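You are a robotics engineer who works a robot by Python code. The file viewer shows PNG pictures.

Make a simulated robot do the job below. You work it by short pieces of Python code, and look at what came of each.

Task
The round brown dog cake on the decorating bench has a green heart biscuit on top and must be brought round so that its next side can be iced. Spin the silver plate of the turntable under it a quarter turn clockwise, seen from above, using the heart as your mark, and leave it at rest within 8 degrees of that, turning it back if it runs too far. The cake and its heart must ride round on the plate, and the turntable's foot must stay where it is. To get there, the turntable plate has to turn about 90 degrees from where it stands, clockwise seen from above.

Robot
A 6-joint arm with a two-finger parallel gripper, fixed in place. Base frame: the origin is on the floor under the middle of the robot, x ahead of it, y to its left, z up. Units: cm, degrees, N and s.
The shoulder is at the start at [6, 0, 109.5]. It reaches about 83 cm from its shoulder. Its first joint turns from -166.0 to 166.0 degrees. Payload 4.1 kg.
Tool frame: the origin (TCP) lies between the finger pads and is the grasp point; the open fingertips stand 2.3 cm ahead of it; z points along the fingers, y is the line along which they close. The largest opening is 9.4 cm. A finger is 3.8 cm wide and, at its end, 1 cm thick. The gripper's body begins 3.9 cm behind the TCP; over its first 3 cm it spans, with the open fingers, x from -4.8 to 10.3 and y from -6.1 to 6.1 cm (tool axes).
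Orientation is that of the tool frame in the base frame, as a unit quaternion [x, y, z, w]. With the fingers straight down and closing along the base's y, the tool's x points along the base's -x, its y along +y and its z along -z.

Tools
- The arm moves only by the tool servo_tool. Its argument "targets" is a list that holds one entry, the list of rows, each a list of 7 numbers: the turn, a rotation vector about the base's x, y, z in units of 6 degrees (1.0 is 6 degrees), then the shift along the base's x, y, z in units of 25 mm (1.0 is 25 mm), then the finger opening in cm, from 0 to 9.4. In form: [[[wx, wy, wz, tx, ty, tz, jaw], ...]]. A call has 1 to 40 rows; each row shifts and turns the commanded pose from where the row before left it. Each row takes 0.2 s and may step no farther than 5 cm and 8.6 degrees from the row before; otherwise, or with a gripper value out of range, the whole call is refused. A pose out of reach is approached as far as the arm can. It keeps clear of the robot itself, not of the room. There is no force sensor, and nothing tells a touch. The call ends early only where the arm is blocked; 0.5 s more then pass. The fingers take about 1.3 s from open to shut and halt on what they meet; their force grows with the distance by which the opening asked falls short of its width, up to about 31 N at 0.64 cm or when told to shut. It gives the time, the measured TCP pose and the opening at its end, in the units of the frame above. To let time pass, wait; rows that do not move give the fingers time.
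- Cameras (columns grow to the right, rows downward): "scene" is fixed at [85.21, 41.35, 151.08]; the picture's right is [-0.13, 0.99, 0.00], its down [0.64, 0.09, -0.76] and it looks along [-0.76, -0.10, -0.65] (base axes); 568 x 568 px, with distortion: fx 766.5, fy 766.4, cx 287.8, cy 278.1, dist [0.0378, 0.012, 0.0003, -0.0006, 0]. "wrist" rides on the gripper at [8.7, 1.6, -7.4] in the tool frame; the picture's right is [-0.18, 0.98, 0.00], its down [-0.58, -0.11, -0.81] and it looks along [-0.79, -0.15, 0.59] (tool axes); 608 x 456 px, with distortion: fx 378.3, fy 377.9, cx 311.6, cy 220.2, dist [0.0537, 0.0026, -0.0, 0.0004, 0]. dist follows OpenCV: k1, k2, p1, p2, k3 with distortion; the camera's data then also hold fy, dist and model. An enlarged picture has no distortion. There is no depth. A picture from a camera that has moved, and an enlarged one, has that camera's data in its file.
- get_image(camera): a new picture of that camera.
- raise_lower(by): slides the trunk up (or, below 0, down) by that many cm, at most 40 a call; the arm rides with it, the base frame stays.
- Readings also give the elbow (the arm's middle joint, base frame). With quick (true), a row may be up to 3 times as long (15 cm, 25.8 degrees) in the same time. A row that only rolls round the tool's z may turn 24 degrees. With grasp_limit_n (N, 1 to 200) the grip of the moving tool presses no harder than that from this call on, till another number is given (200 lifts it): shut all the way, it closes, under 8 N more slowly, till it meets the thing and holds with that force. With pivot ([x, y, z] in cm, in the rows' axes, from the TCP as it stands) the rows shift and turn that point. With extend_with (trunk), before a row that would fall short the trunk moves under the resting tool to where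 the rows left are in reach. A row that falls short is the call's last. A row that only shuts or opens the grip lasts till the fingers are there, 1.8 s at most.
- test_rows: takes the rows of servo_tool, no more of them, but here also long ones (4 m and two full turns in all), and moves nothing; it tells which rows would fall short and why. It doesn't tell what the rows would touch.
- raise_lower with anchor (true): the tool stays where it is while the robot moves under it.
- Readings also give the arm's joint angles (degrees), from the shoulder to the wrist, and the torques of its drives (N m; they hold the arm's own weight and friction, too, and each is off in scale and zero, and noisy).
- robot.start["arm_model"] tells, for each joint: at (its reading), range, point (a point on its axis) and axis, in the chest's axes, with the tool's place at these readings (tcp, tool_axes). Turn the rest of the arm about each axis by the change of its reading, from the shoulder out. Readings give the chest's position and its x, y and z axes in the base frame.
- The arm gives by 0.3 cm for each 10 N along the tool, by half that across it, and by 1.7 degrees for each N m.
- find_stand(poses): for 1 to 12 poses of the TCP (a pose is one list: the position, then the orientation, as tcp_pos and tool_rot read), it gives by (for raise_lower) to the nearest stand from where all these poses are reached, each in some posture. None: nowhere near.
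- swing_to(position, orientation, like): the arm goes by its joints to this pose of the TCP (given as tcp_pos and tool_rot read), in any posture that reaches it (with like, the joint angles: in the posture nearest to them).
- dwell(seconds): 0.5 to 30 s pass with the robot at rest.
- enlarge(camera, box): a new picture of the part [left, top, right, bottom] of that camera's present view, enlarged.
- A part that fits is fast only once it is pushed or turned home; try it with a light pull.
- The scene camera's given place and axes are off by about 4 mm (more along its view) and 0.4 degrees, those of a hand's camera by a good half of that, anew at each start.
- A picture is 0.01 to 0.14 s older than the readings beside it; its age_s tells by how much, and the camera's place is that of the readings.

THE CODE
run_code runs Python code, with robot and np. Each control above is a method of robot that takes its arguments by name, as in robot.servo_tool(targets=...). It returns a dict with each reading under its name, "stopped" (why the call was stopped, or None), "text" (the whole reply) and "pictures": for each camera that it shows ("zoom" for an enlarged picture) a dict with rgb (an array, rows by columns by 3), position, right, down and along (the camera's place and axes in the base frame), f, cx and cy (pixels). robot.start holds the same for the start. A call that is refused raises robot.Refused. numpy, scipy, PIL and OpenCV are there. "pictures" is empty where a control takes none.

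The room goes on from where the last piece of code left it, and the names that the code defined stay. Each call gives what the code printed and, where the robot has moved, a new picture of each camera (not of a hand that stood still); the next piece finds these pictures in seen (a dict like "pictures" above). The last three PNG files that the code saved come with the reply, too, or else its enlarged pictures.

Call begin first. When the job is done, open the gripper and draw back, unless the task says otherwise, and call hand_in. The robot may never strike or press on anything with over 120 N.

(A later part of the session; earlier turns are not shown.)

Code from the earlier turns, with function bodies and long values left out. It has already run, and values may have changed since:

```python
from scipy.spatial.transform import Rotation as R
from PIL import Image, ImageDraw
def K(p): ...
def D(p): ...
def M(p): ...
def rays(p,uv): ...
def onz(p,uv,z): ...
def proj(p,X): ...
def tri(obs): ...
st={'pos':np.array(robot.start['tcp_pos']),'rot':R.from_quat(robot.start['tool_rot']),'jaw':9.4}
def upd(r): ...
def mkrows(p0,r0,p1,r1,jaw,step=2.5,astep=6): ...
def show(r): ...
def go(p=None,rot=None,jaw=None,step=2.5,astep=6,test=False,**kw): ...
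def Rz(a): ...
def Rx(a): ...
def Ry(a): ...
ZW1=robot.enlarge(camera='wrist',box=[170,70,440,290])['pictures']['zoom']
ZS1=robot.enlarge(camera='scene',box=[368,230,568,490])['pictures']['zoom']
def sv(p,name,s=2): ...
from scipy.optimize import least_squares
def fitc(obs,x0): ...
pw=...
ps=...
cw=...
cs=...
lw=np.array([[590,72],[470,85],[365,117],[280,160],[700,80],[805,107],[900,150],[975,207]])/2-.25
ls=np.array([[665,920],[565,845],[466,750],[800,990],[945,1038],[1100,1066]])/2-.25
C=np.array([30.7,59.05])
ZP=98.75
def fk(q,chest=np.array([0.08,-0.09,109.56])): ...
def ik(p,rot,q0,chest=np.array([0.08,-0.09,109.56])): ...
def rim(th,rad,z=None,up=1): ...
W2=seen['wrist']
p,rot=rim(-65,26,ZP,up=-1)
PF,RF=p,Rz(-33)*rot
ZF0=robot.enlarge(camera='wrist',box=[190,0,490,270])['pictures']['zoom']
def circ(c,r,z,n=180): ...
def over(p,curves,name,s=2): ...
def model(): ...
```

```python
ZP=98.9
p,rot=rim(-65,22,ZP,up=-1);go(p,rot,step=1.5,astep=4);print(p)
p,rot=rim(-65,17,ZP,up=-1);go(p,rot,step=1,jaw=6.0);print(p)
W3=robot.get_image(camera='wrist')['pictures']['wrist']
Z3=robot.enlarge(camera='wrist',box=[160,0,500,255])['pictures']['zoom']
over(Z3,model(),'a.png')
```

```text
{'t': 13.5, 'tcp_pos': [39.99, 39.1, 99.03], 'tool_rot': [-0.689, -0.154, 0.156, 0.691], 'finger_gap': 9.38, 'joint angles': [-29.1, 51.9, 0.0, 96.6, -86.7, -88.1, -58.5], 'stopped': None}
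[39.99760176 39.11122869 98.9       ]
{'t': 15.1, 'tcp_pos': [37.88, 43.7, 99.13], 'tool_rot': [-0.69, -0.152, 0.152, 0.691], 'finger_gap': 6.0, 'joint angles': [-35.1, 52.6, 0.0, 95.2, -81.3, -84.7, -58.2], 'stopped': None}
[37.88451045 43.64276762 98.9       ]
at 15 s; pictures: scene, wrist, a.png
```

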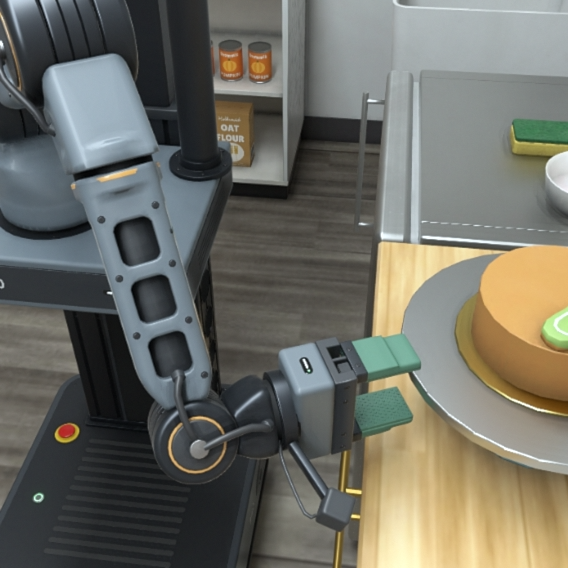

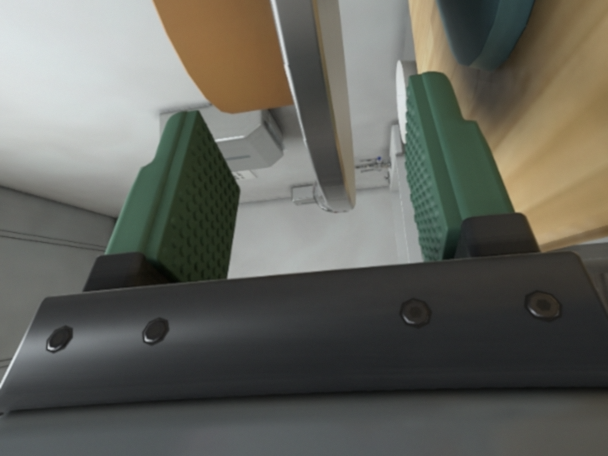

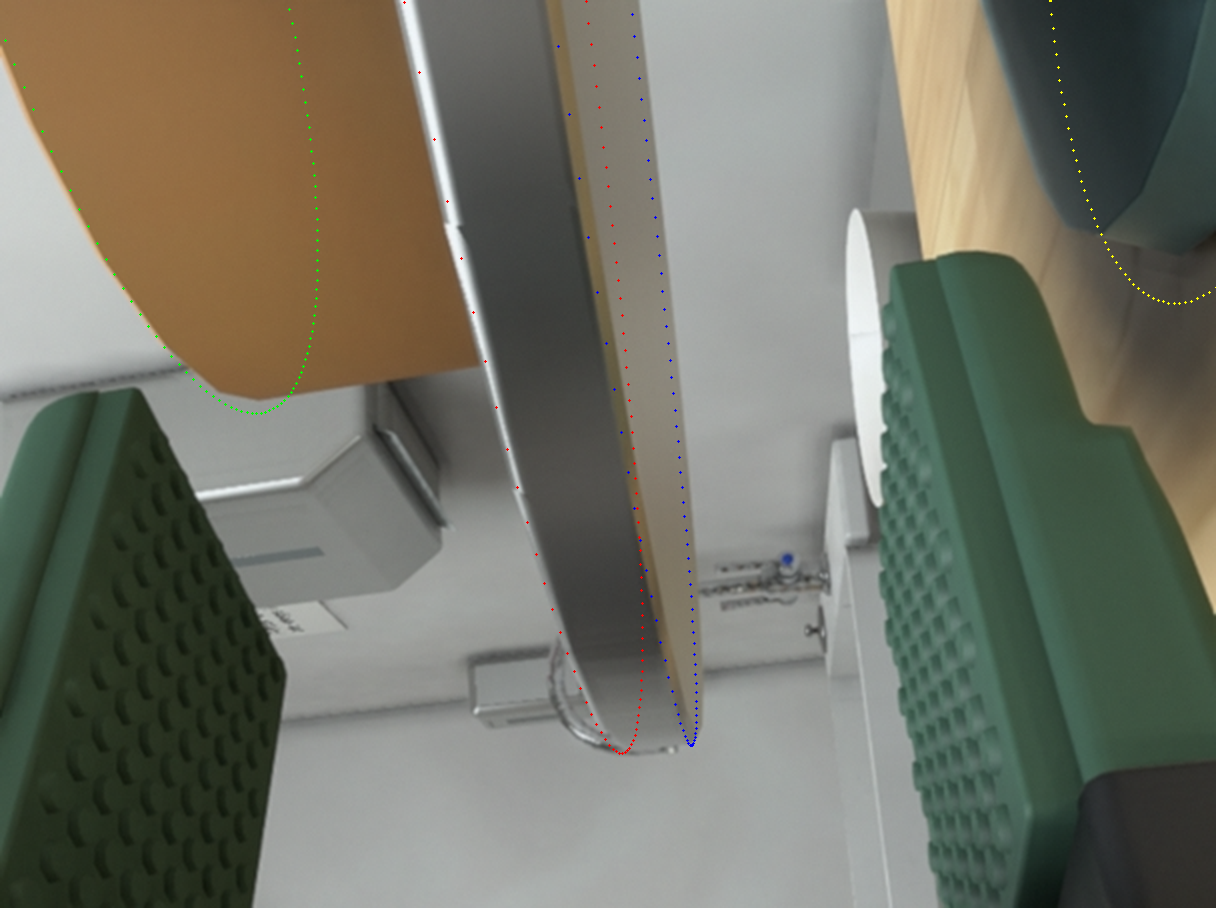

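```python
def totool(pic,r=None):
    r=st['last'] if r is None else r
    Rt=R.from_quat(r['tool_rot']).as_matrix();q=dict(pic)
    q['position']=Rt.T@(np.array(pic['position'])-np.array(r['tcp_pos']))
    for k in ('right','down','along'): q[k]=Rt.T@np.array(pic[k])
    return q
T3=totool(Z3)
d=rays(T3,np.array([[138,390],[893,268]])/2-.25);o=T3['position'];print(o)
for dy in (-.2,-.1,0,.1,.2):
    print(dy,[(o+d[i]*((y+dy-o[1])/d[i,1])).round(2) for i,y in enumerate((-3,3))])
ZP=98.8
p,rot=rim(-65,13.4,ZP,up=-1);go(p,rot,step=.6);print(p)
go(jaw=2.6);
r=upd(robot.dwell(seconds=1));show(r)
Z4=robot.enlarge(camera='wrist',box=[180,40,460,250])['pictures']['zoom']
over(Z4,model(),'a.png')
```

```text
[ 8.61185877  1.76244032 -7.3699113 ]
-0.2 [array([ 1.64, -3.2 ,  2.64]), array([ 4.15,  2.8 , -0.96])]
-0.1 [array([ 1.78, -3.1 ,  2.44]), array([ 3.72,  2.9 , -0.34])]
0 [array([ 1.92, -3.  ,  2.24]), array([3.29, 3.  , 0.28])]
0.1 [array([ 2.06, -2.9 ,  2.03]), array([2.86, 3.1 , 0.9 ])]
0.2 [array([ 2.2 , -2.8 ,  1.83]), array([2.43, 3.2 , 1.51])]
{'t': 16.8, 'tcp_pos': [36.28, 46.79, 98.75], 'tool_rot': [-0.69, -0.151, 0.152, 0.691], 'finger_gap': 6.0, 'joint angles': [-39.1, 53.9, 0.0, 93.0, -77.9, -82.3, -57.7], 'stopped': None}
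[36.36308471 46.90547565 98.8       ]
{'t': 17.8, 'tcp_pos': [36.28, 46.81, 98.73], 'tool_rot': [-0.69, -0.151, 0.152, 0.691], 'finger_gap': 2.61, 'joint angles': [-39.1, 53.9, 0.0, 93.0, -77.9, -82.3, -57.7], 'stopped': None}
{'t': 18.8, 'tcp_pos': [36.28, 46.81, 98.74], 'tool_rot': [-0.69, -0.151, 0.152, 0.691], 'finger_gap': 2.61, 'joint angles': [-39.1, 53.9, 0.0, 93.0, -77.9, -82.3, -57.7], 'stopped': None}
at 19 s; pictures: scene, wrist, a.png
```

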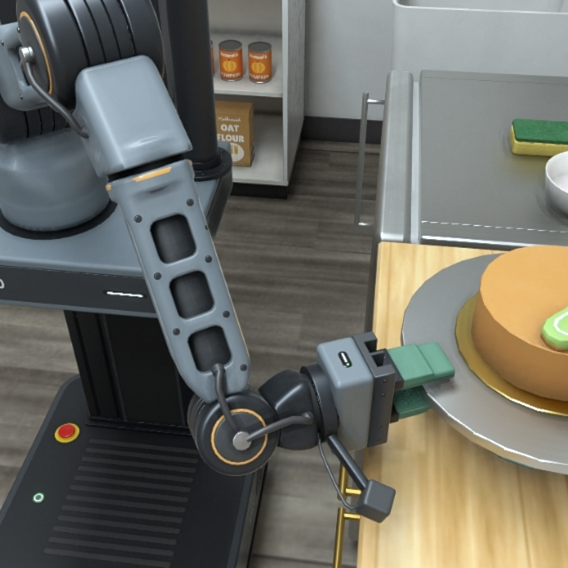

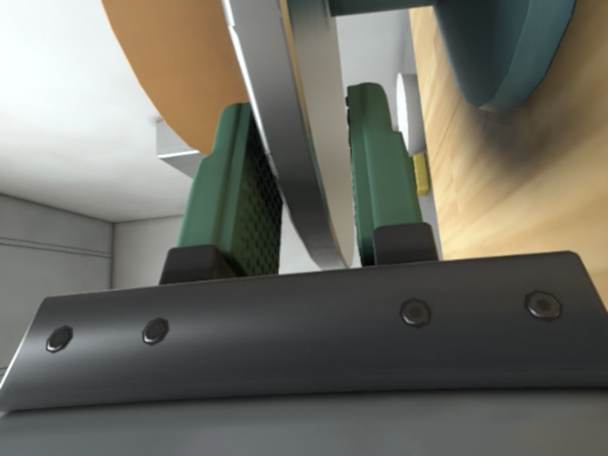

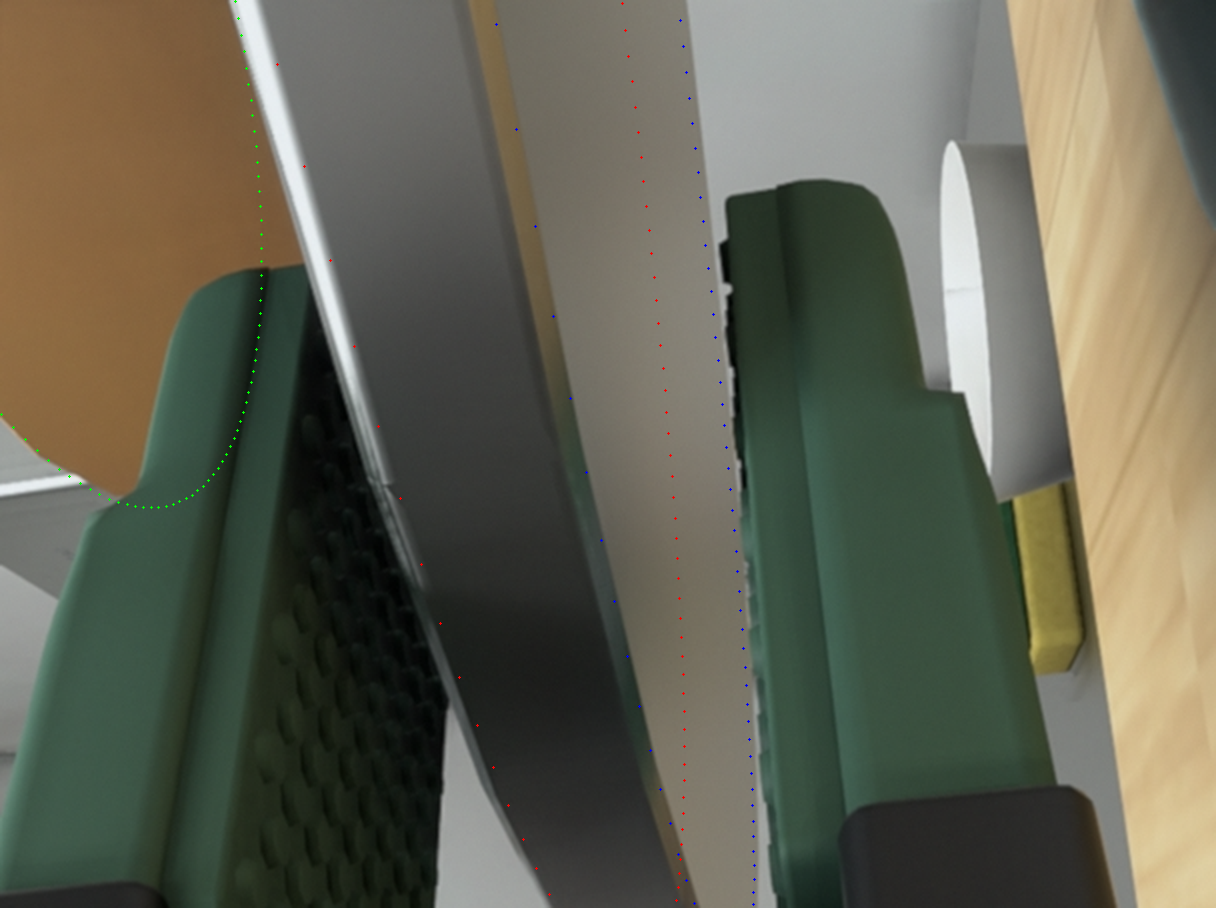

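```python
T4=totool(Z4);o=T4['position'];print(o, Z4['position'])
def onx(T,uv,x):
    d=rays(T,uv);o=T['position'];return o+d*((x-o[0])/d[:,0])[:,None]
print('tips',onx(T4,np.array([[304,266],[728,198],[268,269],[778,188]])/2-.25,1.9).round(2))
print('base',onx(T4,np.array([[238,890],[790,890],[165,900],[841,830]])/2-.25,1.9).round(2))
def oncyl(p,uv,rad,c=None):
    c=C if c is None else c
    d=rays(p,uv);o=np.array(p['position']);oo=o[:2]-c
    a=(d[:,:2]**2).sum(1);b=2*d[:,:2]@oo;cc=oo@oo-rad**2
    t=(-b-np.sqrt(b*b-4*a*cc))/2/a;return o+d*t[:,None]
top4=np.array([[229,0],[303,265],[368,480],[412,590],[446,700],[484,785],[548,900]])/2-.25
bot4=np.array([[495,0],[537,220],[580,420],[615,590],[650,730],[695,900]])/2-.25
print(oncyl(Z4,top4,13.9).round(2));print(oncyl(Z4,bot4,13.85).round(2))
Z3p=Z3['position'];print(Z3p,W3['position'])
```

```text
[ 8.7277401   1.65816746 -7.3730003 ] [47.29 43.77 97.06]
tips [[ 1.9  -1.53  2.47]
 [ 1.9   1.48  2.46]
 [ 1.9  -1.8   2.5 ]
 [ 1.9   1.82  2.48]]
base [[ 1.9  -1.38 -2.77]
 [ 1.9   1.46 -3.1 ]
 [ 1.9  -1.77 -2.78]
 [ 1.9   1.73 -2.79]]
[[40.53 49.22 99.48]
 [39.55 48.33 99.47]
 [38.48 47.53 99.48]
 [37.76 47.08 99.44]
 [36.87 46.59 99.47]
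 [35.96 46.18 99.45]
 [34.09 45.57 99.37]]
[[40.33 49.1  98.21]
 [39.53 48.38 98.21]
 [38.59 47.67 98.19]
 [37.51 46.99 98.2 ]
 [36.27 46.37 98.19]
 [33.61 45.51 98.22]]
[48.79 40.63 97.36] [48.79 40.63 97.36]
at 19 s; pictures: none, as the robot has not moved
```

```python
def corr(p,x):
    q=dict(p);Mm=M(p);Mn=Mm@R.from_rotvec(np.radians(x[3:6])).as_matrix()
    q['position']=np.array(p['position'])+Mm@x[:3];q['right'],q['down'],q['along']=Mn.T;return q
h=lambda a: np.array(a,float)/2-.25
def cdist(p,uv,c,rad,z):
    P=proj(p,circ(c,rad,z,720));a=P[:-1];b=P[1:];out=[]
    for u in uv:
        t=np.clip(((u-a)*(b-a)).sum(1)/((b-a)**2).sum(1),0,1);q=a+(b-a)*t[:,None];dd=np.linalg.norm(q-u,axis=1);i=dd.argmin()
        e=b[i]-a[i];out.append(dd[i]*np.sign(e[0]*(u-a[i])[1]-e[1]*(u-a[i])[0]))
    return np.array(out)
def sil(p,uv,c):
    d=rays(p,uv)[:,:2];d/=np.linalg.norm(d,axis=1)[:,None];v=c-np.array(p['position'])[:2]
    return d[:,0]*v[1]-d[:,1]*v[0]
topF=h([[483,0],[498,140],[518,314],[541,478],[566,630]]);topZ3=h([[396,0],[445,225],[484,375],[518,495],[558,630]])
def res(x,v=False):
    c=x[:2];zt,zb,Rp,zc,Rc=x[2:7];w=x[7:13];s=x[13:19]
    a=corr(ZW1,w);b=corr(ZS1,s);f=corr(ZF0,w);g=corr(Z3,w);k=corr(Z4,w);w2=corr(W2,w)
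    o=[cdist(a,pw,c,Rp-.05,zt-.05)/1.2,cdist(a,lw,c,Rp,zb+.08)/1.2,cdist(a,cw,c,Rc-.04,zc)/1.2,
       cdist(b,ps,c,Rp-.05,zt-.05)/1.2,cdist(b,ls,c,Rp,zb+.08)/1.2,cdist(b,cs,c,Rc-.04,zc)/1.2,
       cdist(f,topF,c,Rp-.1,zt)/1.5,cdist(g,topZ3,c,Rp-.1,zt)/1.5,cdist(k,top4,c,Rp-.1,zt)/2,cdist(k,bot4,c,Rp-.15,zb)/2,
       (abs(sil(f,h([[300,107],[488,71],[400,665],[565,646]]),c))-Rc)/.05,
       (abs(sil(g,h([[260,400],[478,367]]),c))-Rc)/.05,(abs(sil(w2,h([[490,69],[608,49]]),c))-Rc)/.05,
       (abs(np.r_[sil(f,h([[650,880]]),c),sil(g,h([[650,752]]),c),sil(w2,h([[675,220]]),c)])-Rp)/.06,
       np.array([sil(f,h([[627,298],[638,417]]),c).mean(),sil(f,h([[815,251],[826,406]]),c).mean()])/.04,
       (proj(a,x[19:22])[0]-h([528,731])),(proj(b,x[19:22])[0]-h([1114,339])),
       np.array([onx(corr(T4,w),h([[304,266],[728,198],[268,269],[778,188]]),1.9)[:,1].mean()])/.02,
       w[:3]/.15,w[3:]/.2,s[:3]/np.array([.3,.3,.5]),s[3:]/.3]
    if v: [print(q.round(1)) for q in o]
    return np.concatenate(o)
x0=np.r_[C,99.45,98.2,14,105.3,7.5,np.zeros(12),33.87,59,106.8]
s=least_squares(res,x0,diff_step=None,loss='soft_l1');XB=s.x
print(XB.round(2));res(XB,True);print(np.sqrt(np.diag(np.linalg.inv(s.jac.T@s.jac)))[:7].round(2))
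```

```text
[ 3.0800e+01  5.9060e+01  9.9450e+01  9.8240e+01  1.3920e+01  1.0529e+02
  7.4700e+00 -1.0000e-02 -3.0000e-02  4.6000e-01 -1.5000e-01  2.0000e-02
 -1.1000e-01  2.0000e-01 -1.2000e-01  3.9000e-01 -8.0000e-02 -2.0000e-02
  1.3000e-01  3.3890e+01  5.9030e+01  1.0679e+02]
[-1.8 -0.2  0.1  0.1 -0.8 -0.4 -0.1 -0.9 -0.3  0.   0.9  0.7 -0.1  0.3
  1.4  0.7  0.3 -0.7 -0.2]
[ 0.2 -0.1 -0.5  0.1  0.3  0.1  0.4  0.3]
[ 0.2  0.9  0.1  1.2  0.5 -0.2  0.1  0.2 -0.4 -0.6 -1.1 -0.6 -0.7  0.1
  0.4  0.8]
[-0.3 -0.5 -0.5 -0.5 -0.2  0.2  1.   0.5  0.2  0.5 -0.2 -0.  -0.3 -0.2
 -0.1]
[ 0.1 -1.2 -0.   0.4 -0.   0. ]
[-0.   1.  -0.   0.4 -0.  -0.2 -0.2  0.4  0.3 -0.6  0.7  0.6  0.4]
[-1.4 -1.1 -1.6 -1.7 -1.7]
[1.7 1.2 1.8 2.3 1.6]
[-0.6 -0.7 -1.1  0.6 -0.9 -0.1  1.6]
[-0.1 -0.1  0.4 -0.1  0.3 -0.7]
[-0.7 -0.6 -0.9 -0.2]
[1.1 1.3]
[-2.3 -1.1]
[ 0.4  2.9 -0.4]
[ 0.3 -0.1]
[-0.2 -0.2]
[ 0.1 -0.1]
[-0.1]
[-0.1 -0.2  3.1]
[-0.7  0.1 -0.5]
[ 0.7 -0.4  0.8]
[-0.3 -0.1  0.4]
[0.04 0.06 0.03 0.03 0.05 0.04 0.03]
at 19 s; pictures: none, as the robot has not moved
```

```python
C=np.array([30.78,59.06]);ZP=98.82
def settle(t=.6):
    r=upd(robot.dwell(seconds=t));return r
def polar():
    d=st['pos'][:2]-C;z=st['rot'].apply([0,0,1]);y=st['rot'].apply([0,1,0])
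    return dict(th=round(np.degrees(np.arctan2(d[1],d[0])),2),r=round(np.linalg.norm(d),2),z=st['pos'][2],yaw=round(np.degrees(np.arctan2(-z[1],-z[0])),2),tilt=np.degrees(y[:2]).round(2).tolist(),gap=st['last']['finger_gap'],tq=st['last']['joint torques'])
print(polar())
p,rot=rim(-65,13.4,ZP,up=-1);go(p,rot);settle();print(polar())
SA=robot.enlarge(camera='scene',box=[368,230,568,490])['pictures']['zoom']
r=upd(robot.servo_tool(targets=[[[0,0,0,0,0,0,1.8]]]));settle();print(polar())
st['jaw']=0
r=upd(robot.servo_tool(targets=[[[0,0,0,0,0,0,0]]],grasp_limit_n=4));settle(1.);print(polar())
SB=robot.enlarge(camera='scene',box=[368,230,568,490])['pictures']['zoom']
Z5=robot.enlarge(camera='wrist',box=[180,40,460,250])['pictures']['zoom']
sv(np.hstack([SA['rgb'],SB['rgb']]),'a.png',1.5);over(Z5,model(),'b.png')
```

```text
{'th': np.float64(-65.82), 'r': np.float64(13.43), 'z': np.float64(98.74), 'yaw': np.float64(-65.25), 'tilt': [-0.1, 0.06], 'gap': 2.61, 'tq': [0.48, -19.67, -0.08, -5.52, 0.69, -1.0, -0.03]}
{'t': 19.3, 'tcp_pos': [36.58, 47.16, 98.85], 'tool_rot': [-0.689, -0.155, 0.155, 0.69], 'finger_gap': 2.61, 'joint angles': [-39.1, 54.1, 0.0, 92.2, -78.4, -82.5, -57.1], 'stopped': None}
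{'th': np.float64(-64.17), 'r': np.float64(13.24), 'z': np.float64(98.82), 'yaw': np.float64(-64.76), 'tilt': [-0.08, -0.02], 'gap': 2.61, 'tq': [0.4, -19.65, -0.1, -5.37, 0.74, -0.98, -0.02]}
{'th': np.float64(-64.11), 'r': np.float64(13.24), 'z': np.float64(98.8), 'yaw': np.float64(-64.76), 'tilt': [-0.08, -0.02], 'gap': 1.79, 'tq': [0.2, -19.78, 0.18, -5.42, 0.69, -0.94, 0.02]}
{'th': np.float64(-64.66), 'r': np.float64(13.34), 'z': np.float64(98.8), 'yaw': np.float64(-64.6), 'tilt': [0.08, 0.02], 'gap': 1.18, 'tq': [0.15, -18.91, 0.03, -5.16, 0.62, -0.89, -0.11]}
at 25 s; pictures: scene, wrist, a.png, b.png
```

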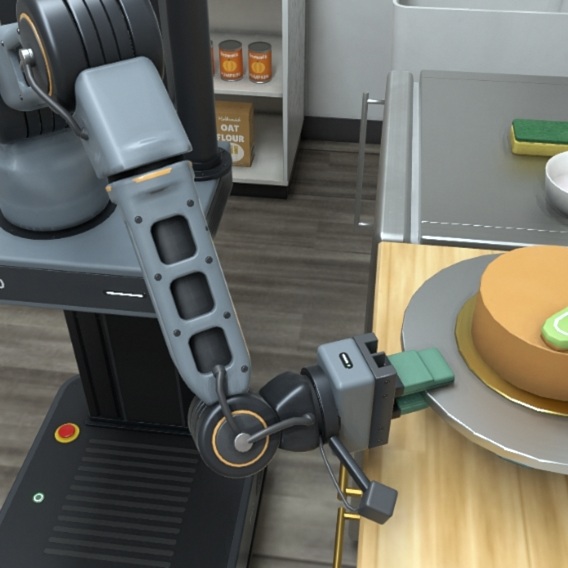

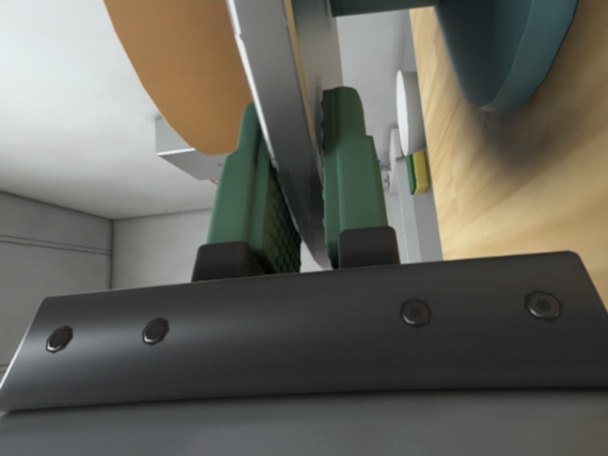

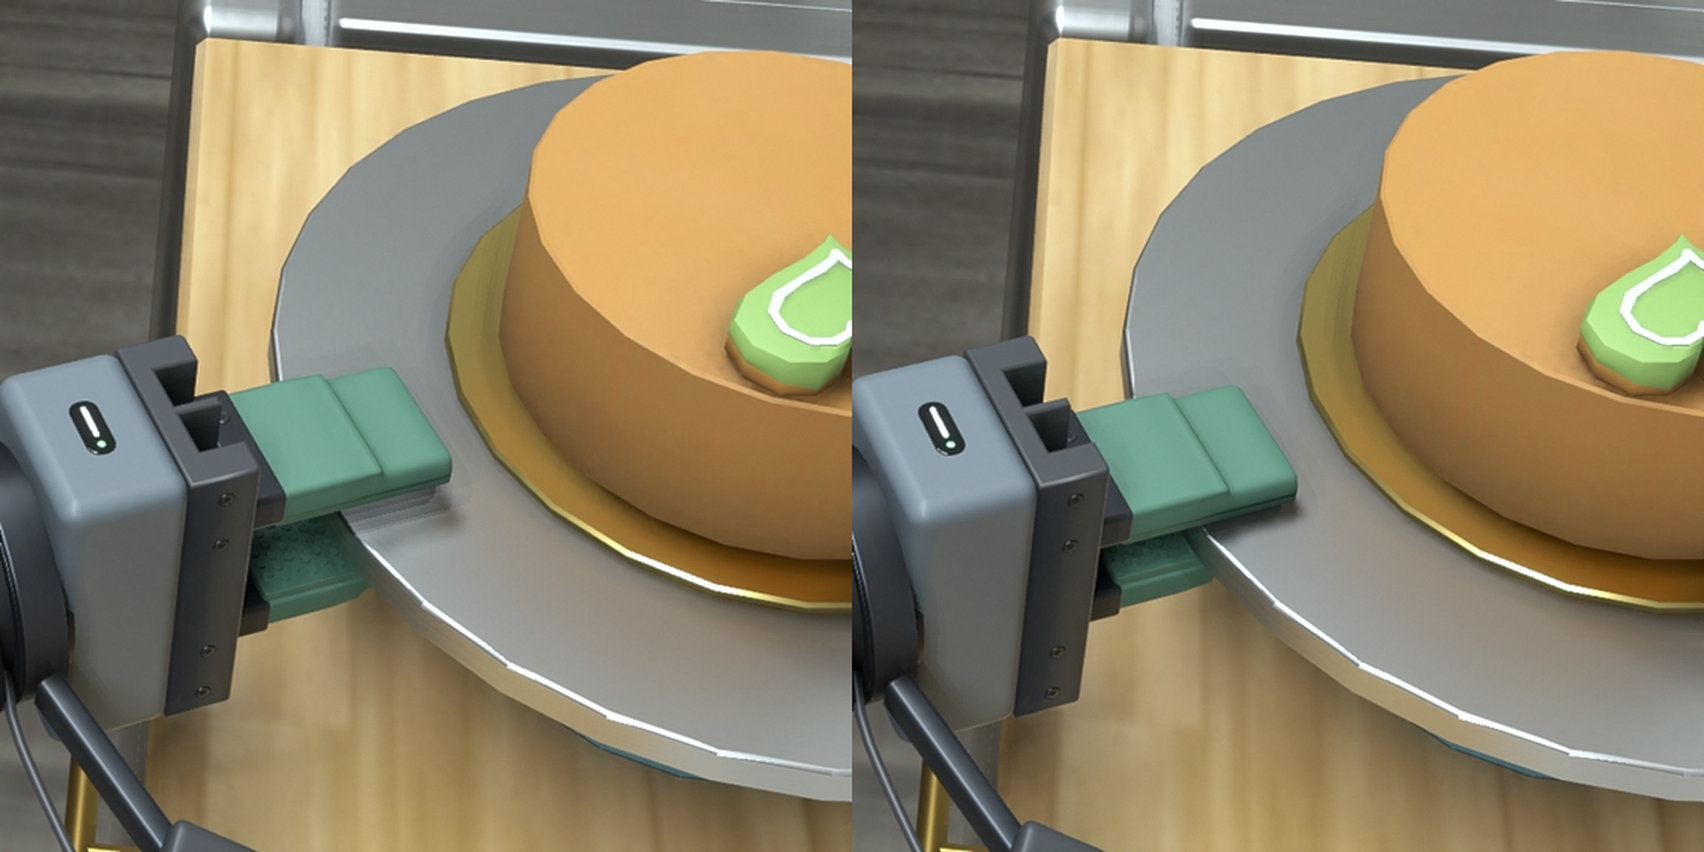

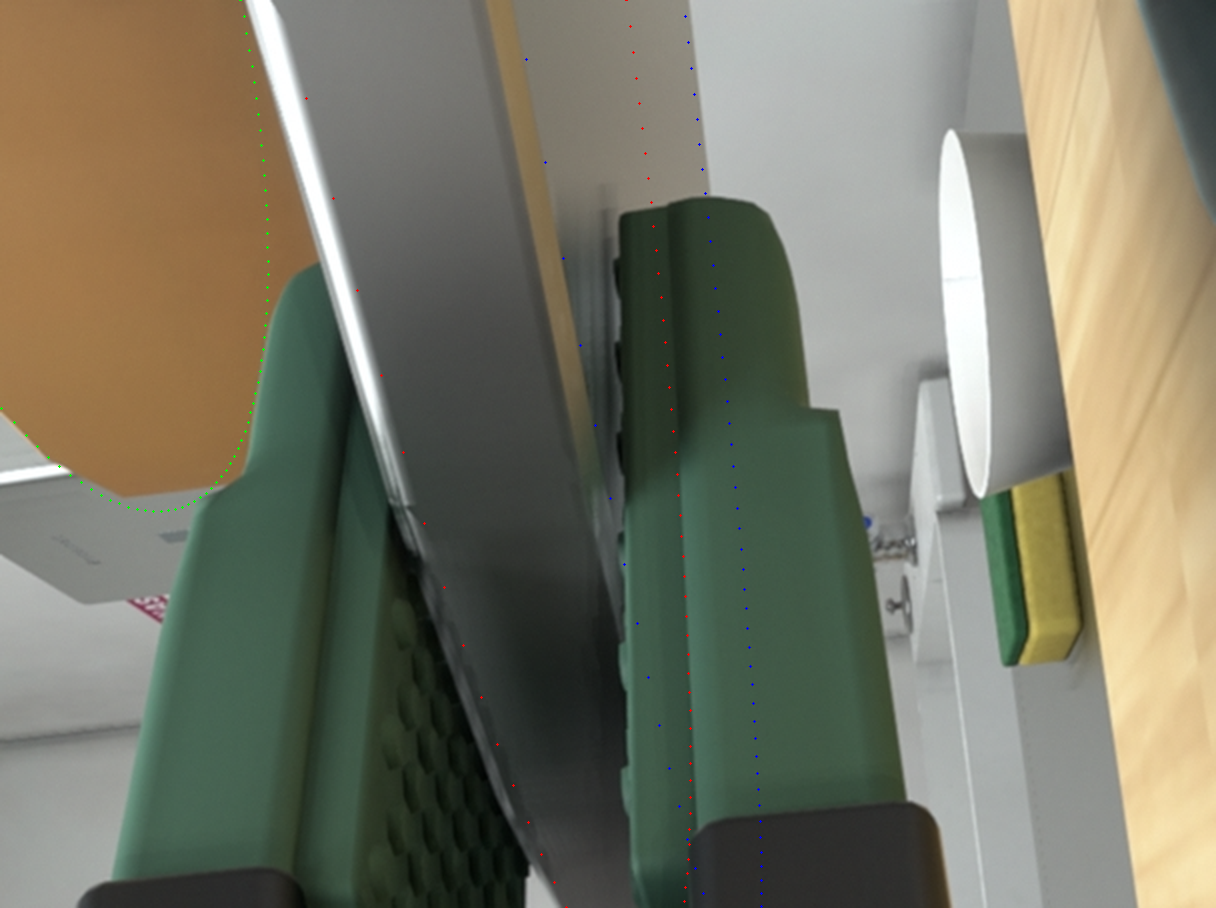

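```python
def turn(deg,step=1.5,dz=0,dr=0):
    n=max(3,int(np.ceil(abs(deg)/step)));w=np.r_[.3,.65,np.ones(n-2),.65,.3];w/=w.sum()
    pv=[float(C[0]-st['pos'][0]),float(C[1]-st['pos'][1]),0.]
    u=-np.array(pv[:2])/np.linalg.norm(pv[:2])
    rows=[[0,0,float(deg*k/6),float(u[0]*dr*k/2.5),float(u[1]*dr*k/2.5),float(dz*k/2.5),st['jaw']] for k in w]
    r=upd(robot.servo_tool(targets=[rows],pivot=pv));print(r['stopped']);settle();print(polar())
turn(-15)
SC=robot.enlarge(camera='scene',box=[368,230,568,490])['pictures']['zoom']
sv(np.hstack([SB['rgb'],SC['rgb']]),'a.png',1.5)
```

```text
None
{'th': np.float64(-79.75), 'r': np.float64(13.43), 'z': np.float64(98.85), 'yaw': np.float64(-79.85), 'tilt': [-0.08, -0.01], 'gap': 1.18, 'tq': [0.01, -17.45, -0.13, -4.95, 0.26, -1.05, -0.02]}
at 28 s; pictures: scene, wrist, a.png
```

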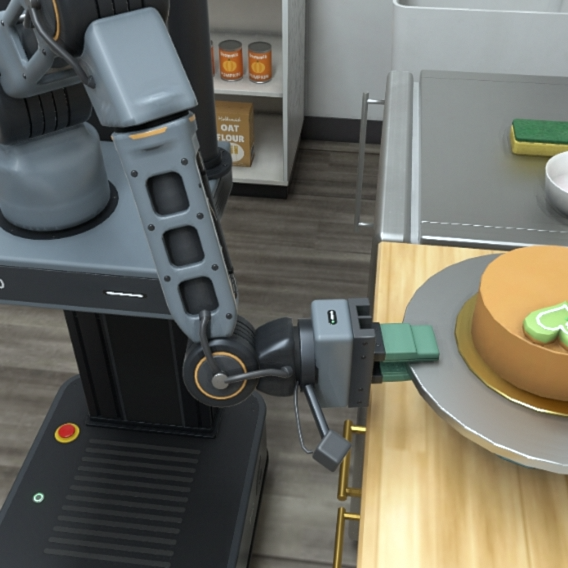

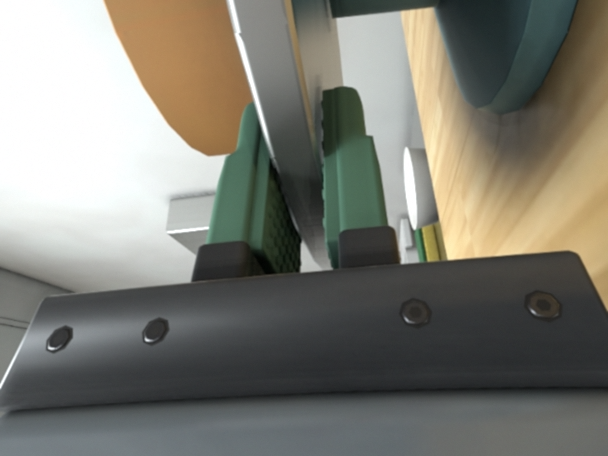

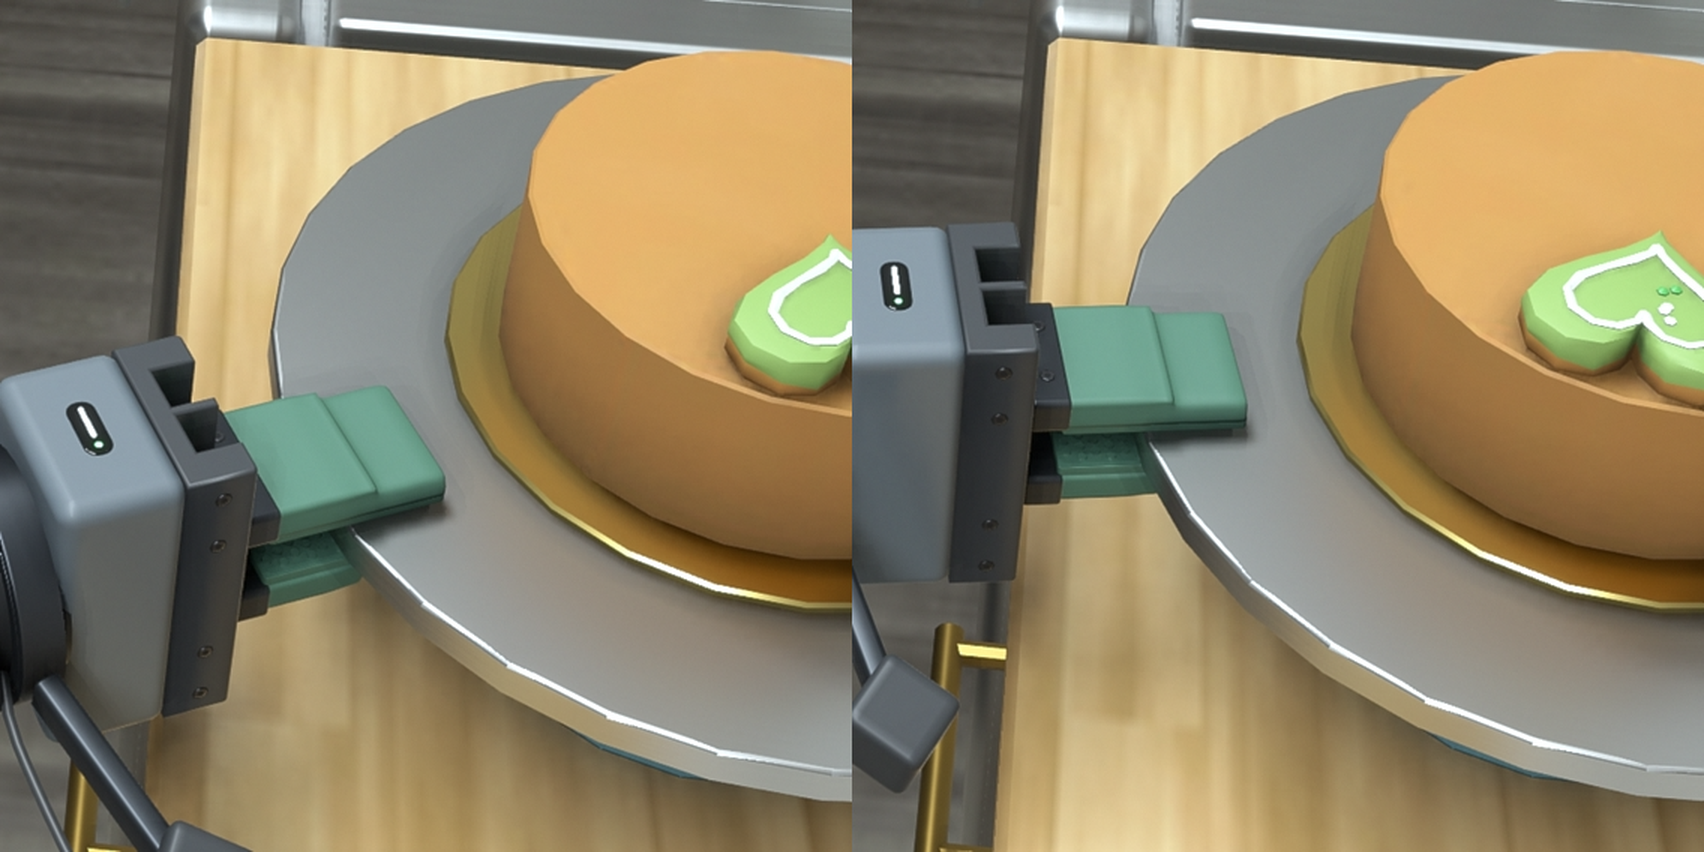

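```python
turn(-30)
SD=robot.enlarge(camera='scene',box=[368,230,568,490])['pictures']['zoom']
sv(np.hstack([SB['rgb'],SD['rgb']]),'a.png',1.5)
```

```text
None
{'th': np.float64(-108.99), 'r': np.float64(13.4), 'z': np.float64(98.92), 'yaw': np.float64(-109.7), 'tilt': [0.0, 0.0], 'gap': 1.18, 'tq': [0.03, -14.66, -0.34, -2.87, -0.01, -0.98, -0.04]}
at 33 s; pictures: scene, wrist, a.png
```

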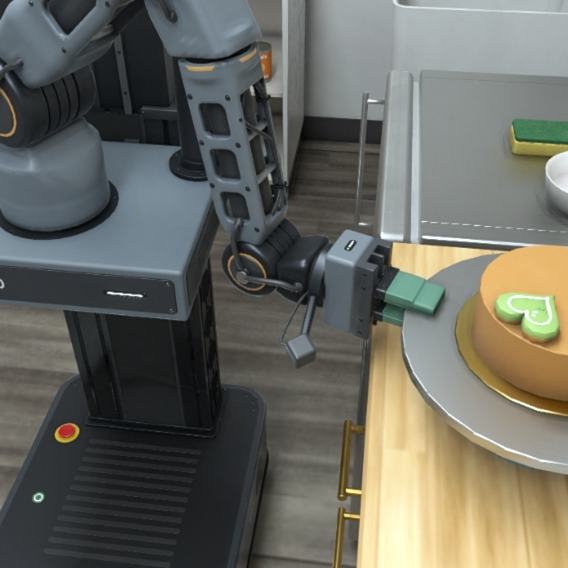

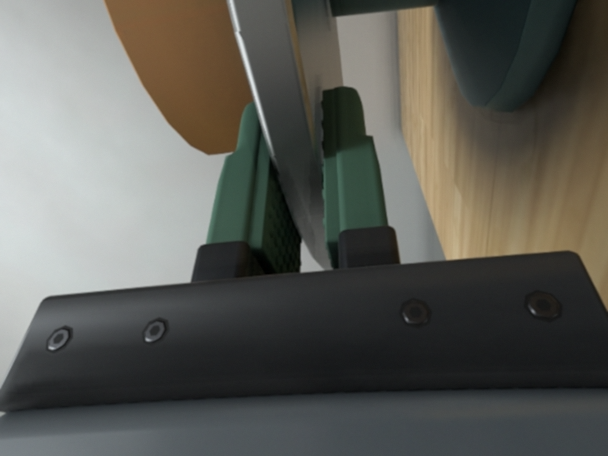

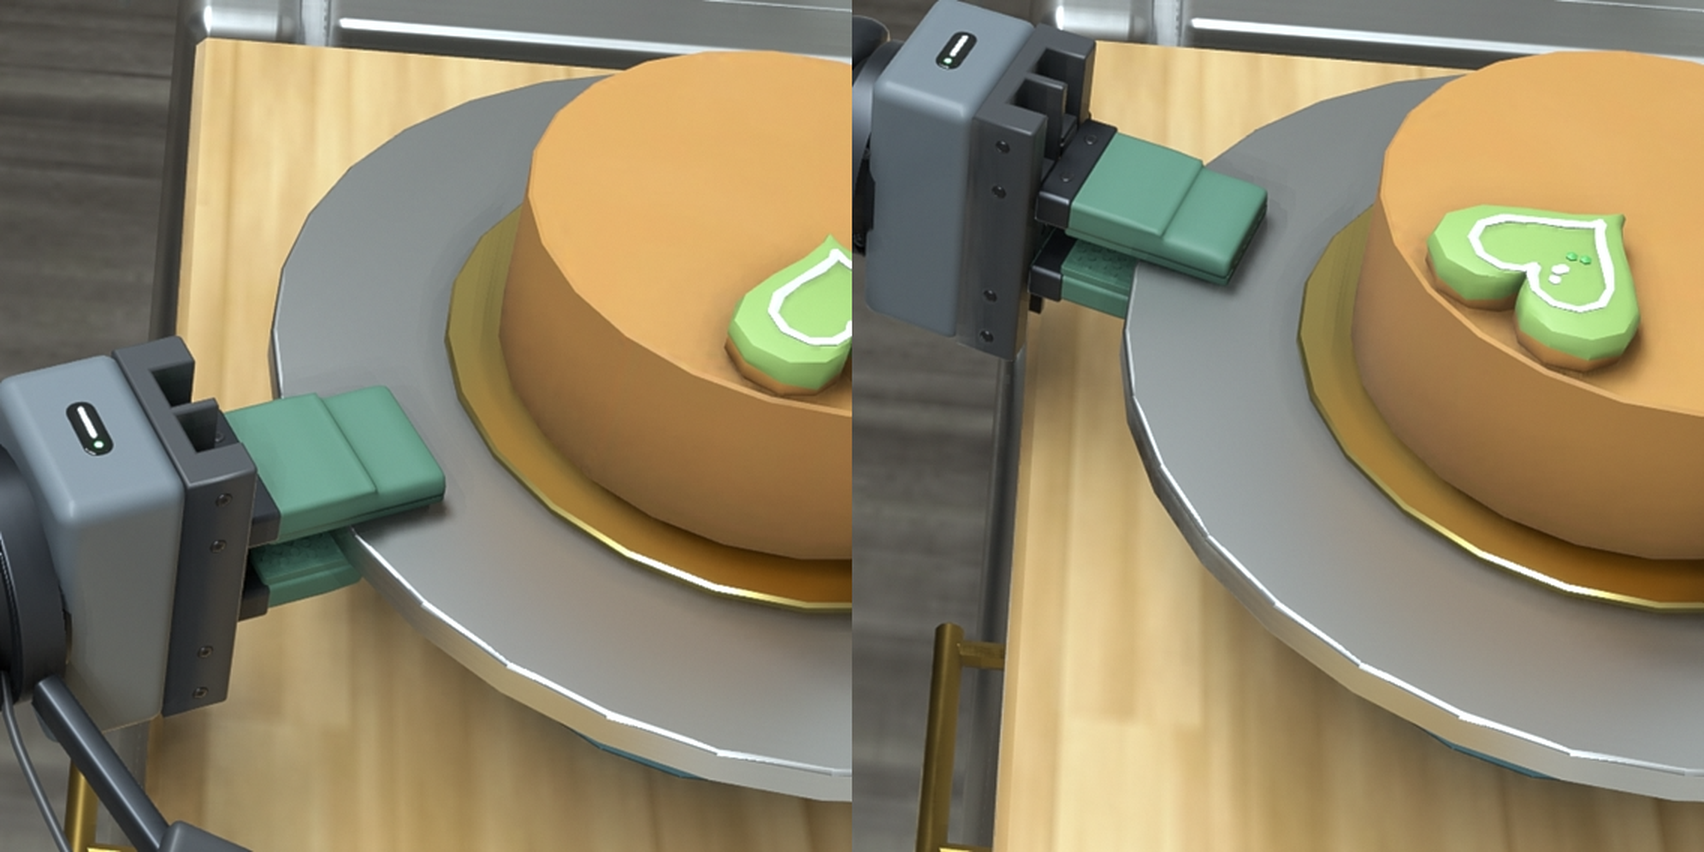

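```python
turn(-22.5)
turn(-22.5)
SE=robot.enlarge(camera='scene',box=[368,230,568,490])['pictures']['zoom']
sv(np.hstack([SB['rgb'],SE['rgb']]),'a.png',1.5)
```

```text
None
{'th': np.float64(-132.25), 'r': np.float64(13.25), 'z': np.float64(98.86), 'yaw': np.float64(-132.46), 'tilt': [0.0, 0.0], 'gap': 1.18, 'tq': [-0.74, -15.04, -0.22, -3.05, -0.35, -0.88, -0.06]}
None
{'th': np.float64(-154.87), 'r': np.float64(13.38), 'z': np.float64(98.81), 'yaw': np.float64(-154.86), 'tilt': [0.04, 0.07], 'gap': 1.18, 'tq': [-0.45, -18.61, 0.17, -4.31, -0.69, -0.68, -0.11]}
at 42 s; pictures: scene, wrist, a.png
```

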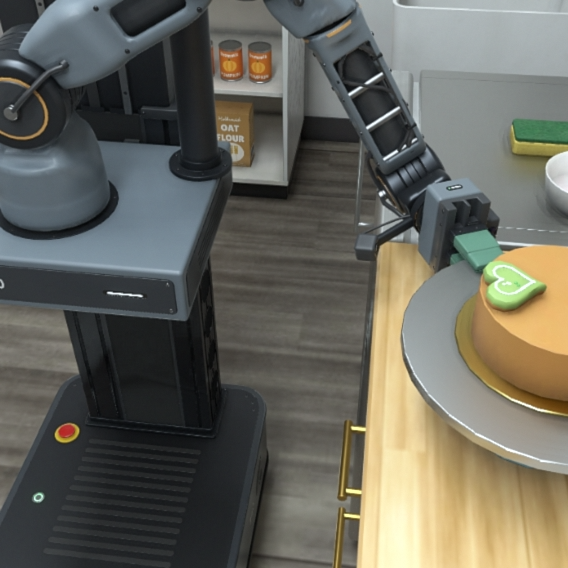

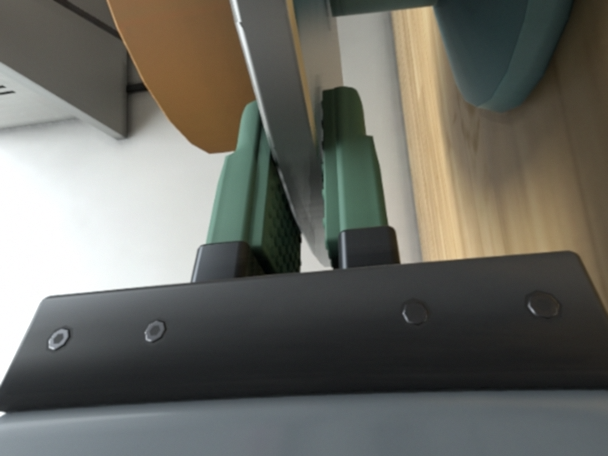

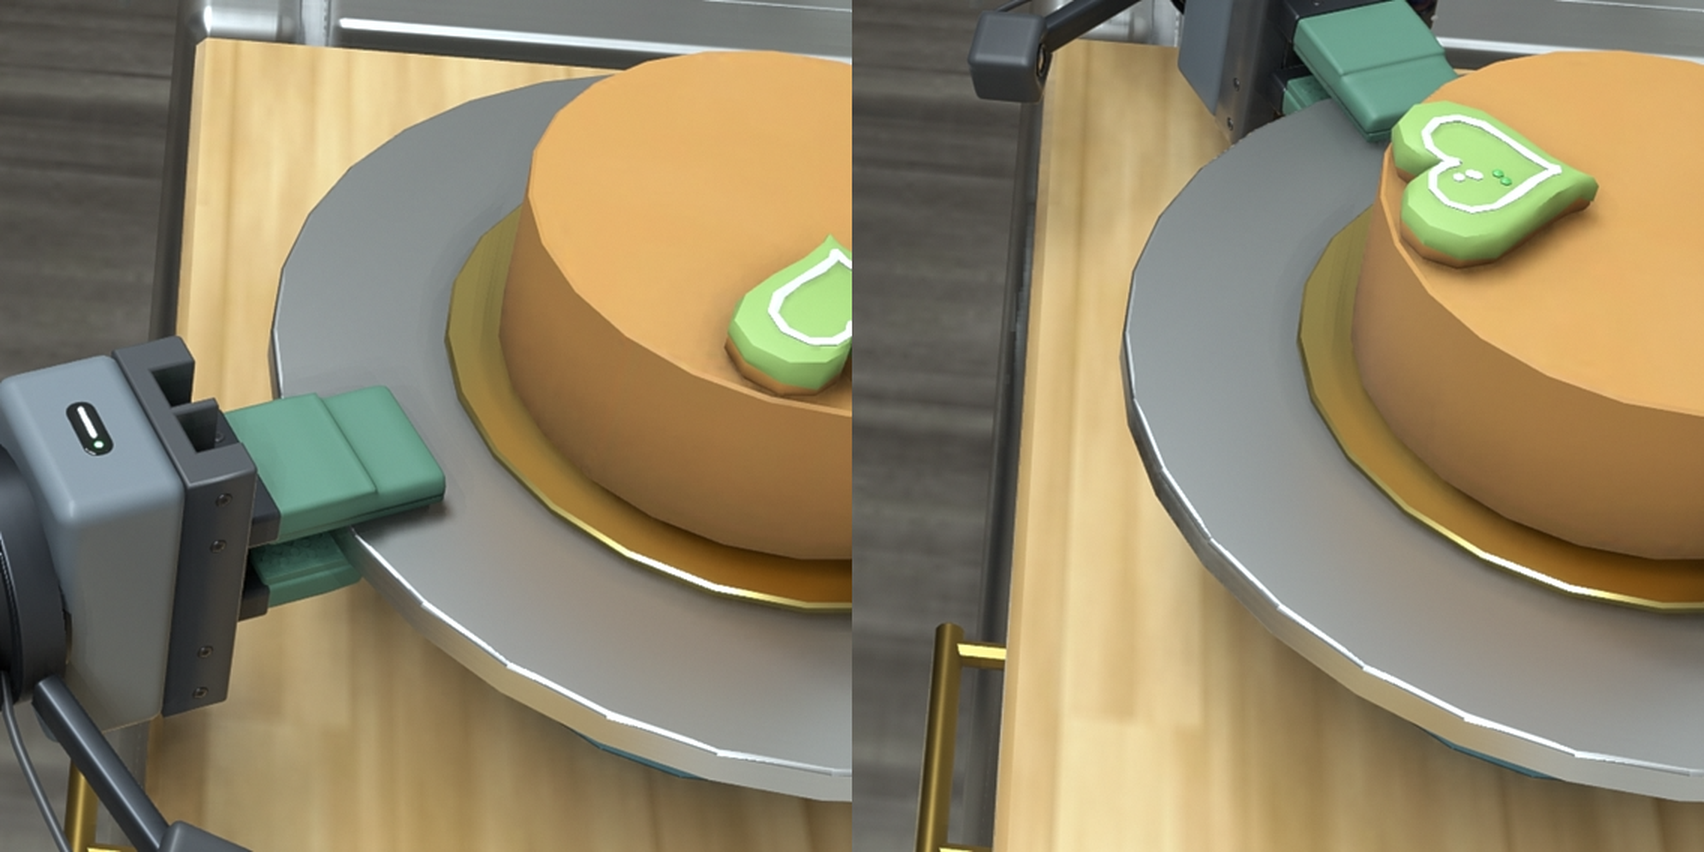

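```python
for j in (1.6,2.4,4.0):
    st['jaw']=j;upd(robot.servo_tool(targets=[[[0,0,0,0,0,0,j]]*2]))
settle();print(polar())
u=np.r_[st['pos'][:2]-C,0];u/=np.linalg.norm(u)
go(st['pos']+u*7,test=True)
go(st['pos']+u*7,step=.8);settle(1);print(polar())
SF=robot.enlarge(camera='scene',box=[368,230,568,490])['pictures']['zoom']
sv(SF,'a.png')
hp=onz(corr(SE,XB[13:19]),np.array([[707,171],[604,163]])/1.5-.17,106.79);print(hp,np.degrees(np.arctan2(*(hp[1]-hp[0])[[1,0]])),[np.degrees(np.arctan2(*(q[:2]-C)[::-1])) for q in hp])
hp0=onz(corr(ZW1,XB[7:13]),h([[528,731],[468,767]]),106.79);print(hp0,np.degrees(np.arctan2(*(hp0[1]-hp0[0])[[1,0]])),[np.degrees(np.arctan2(*(q[:2]-C)[::-1])) for q in hp0])
```

```text
{'th': np.float64(-154.66), 'r': np.float64(13.39), 'z': np.float64(98.93), 'yaw': np.float64(-154.89), 'tilt': [0.07, -0.04], 'gap': 3.99, 'tq': [0.32, -18.67, -0.03, -5.2, -0.58, -1.02, -0.03]}
every row is in reach
{'t': 47.3, 'tcp_pos': [12.39, 50.3, 98.74], 'tool_rot': [-0.597, 0.379, -0.38, 0.597], 'finger_gap': 3.99, 'joint angles': [-102.7, 48.5, 0.0, 105.4, 78.8, -84.6, -115.6], 'stopped': None}
{'th': np.float64(-154.57), 'r': np.float64(20.37), 'z': np.float64(98.74), 'yaw': np.float64(-154.89), 'tilt': [0.07, -0.04], 'gap': 3.99, 'tq': [0.23, -17.7, 0.19, -4.67, -0.57, -1.05, -0.04]}
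[[ 30.94027802  56.09120597 106.79      ]
 [ 30.96567081  53.37323614 106.79      ]] -89.4647264463701 [np.float64(-86.90973932271842), np.float64(-88.1299775768247)]
[[ 33.89666803  59.05220801 106.79      ]
 [ 36.68516491  59.09133596 106.79      ]] 0.8039167698528489 [np.float64(-0.1432450203834666), np.float64(0.3040391925170626)]
at 48 s; pictures: scene, wrist, a.png
```

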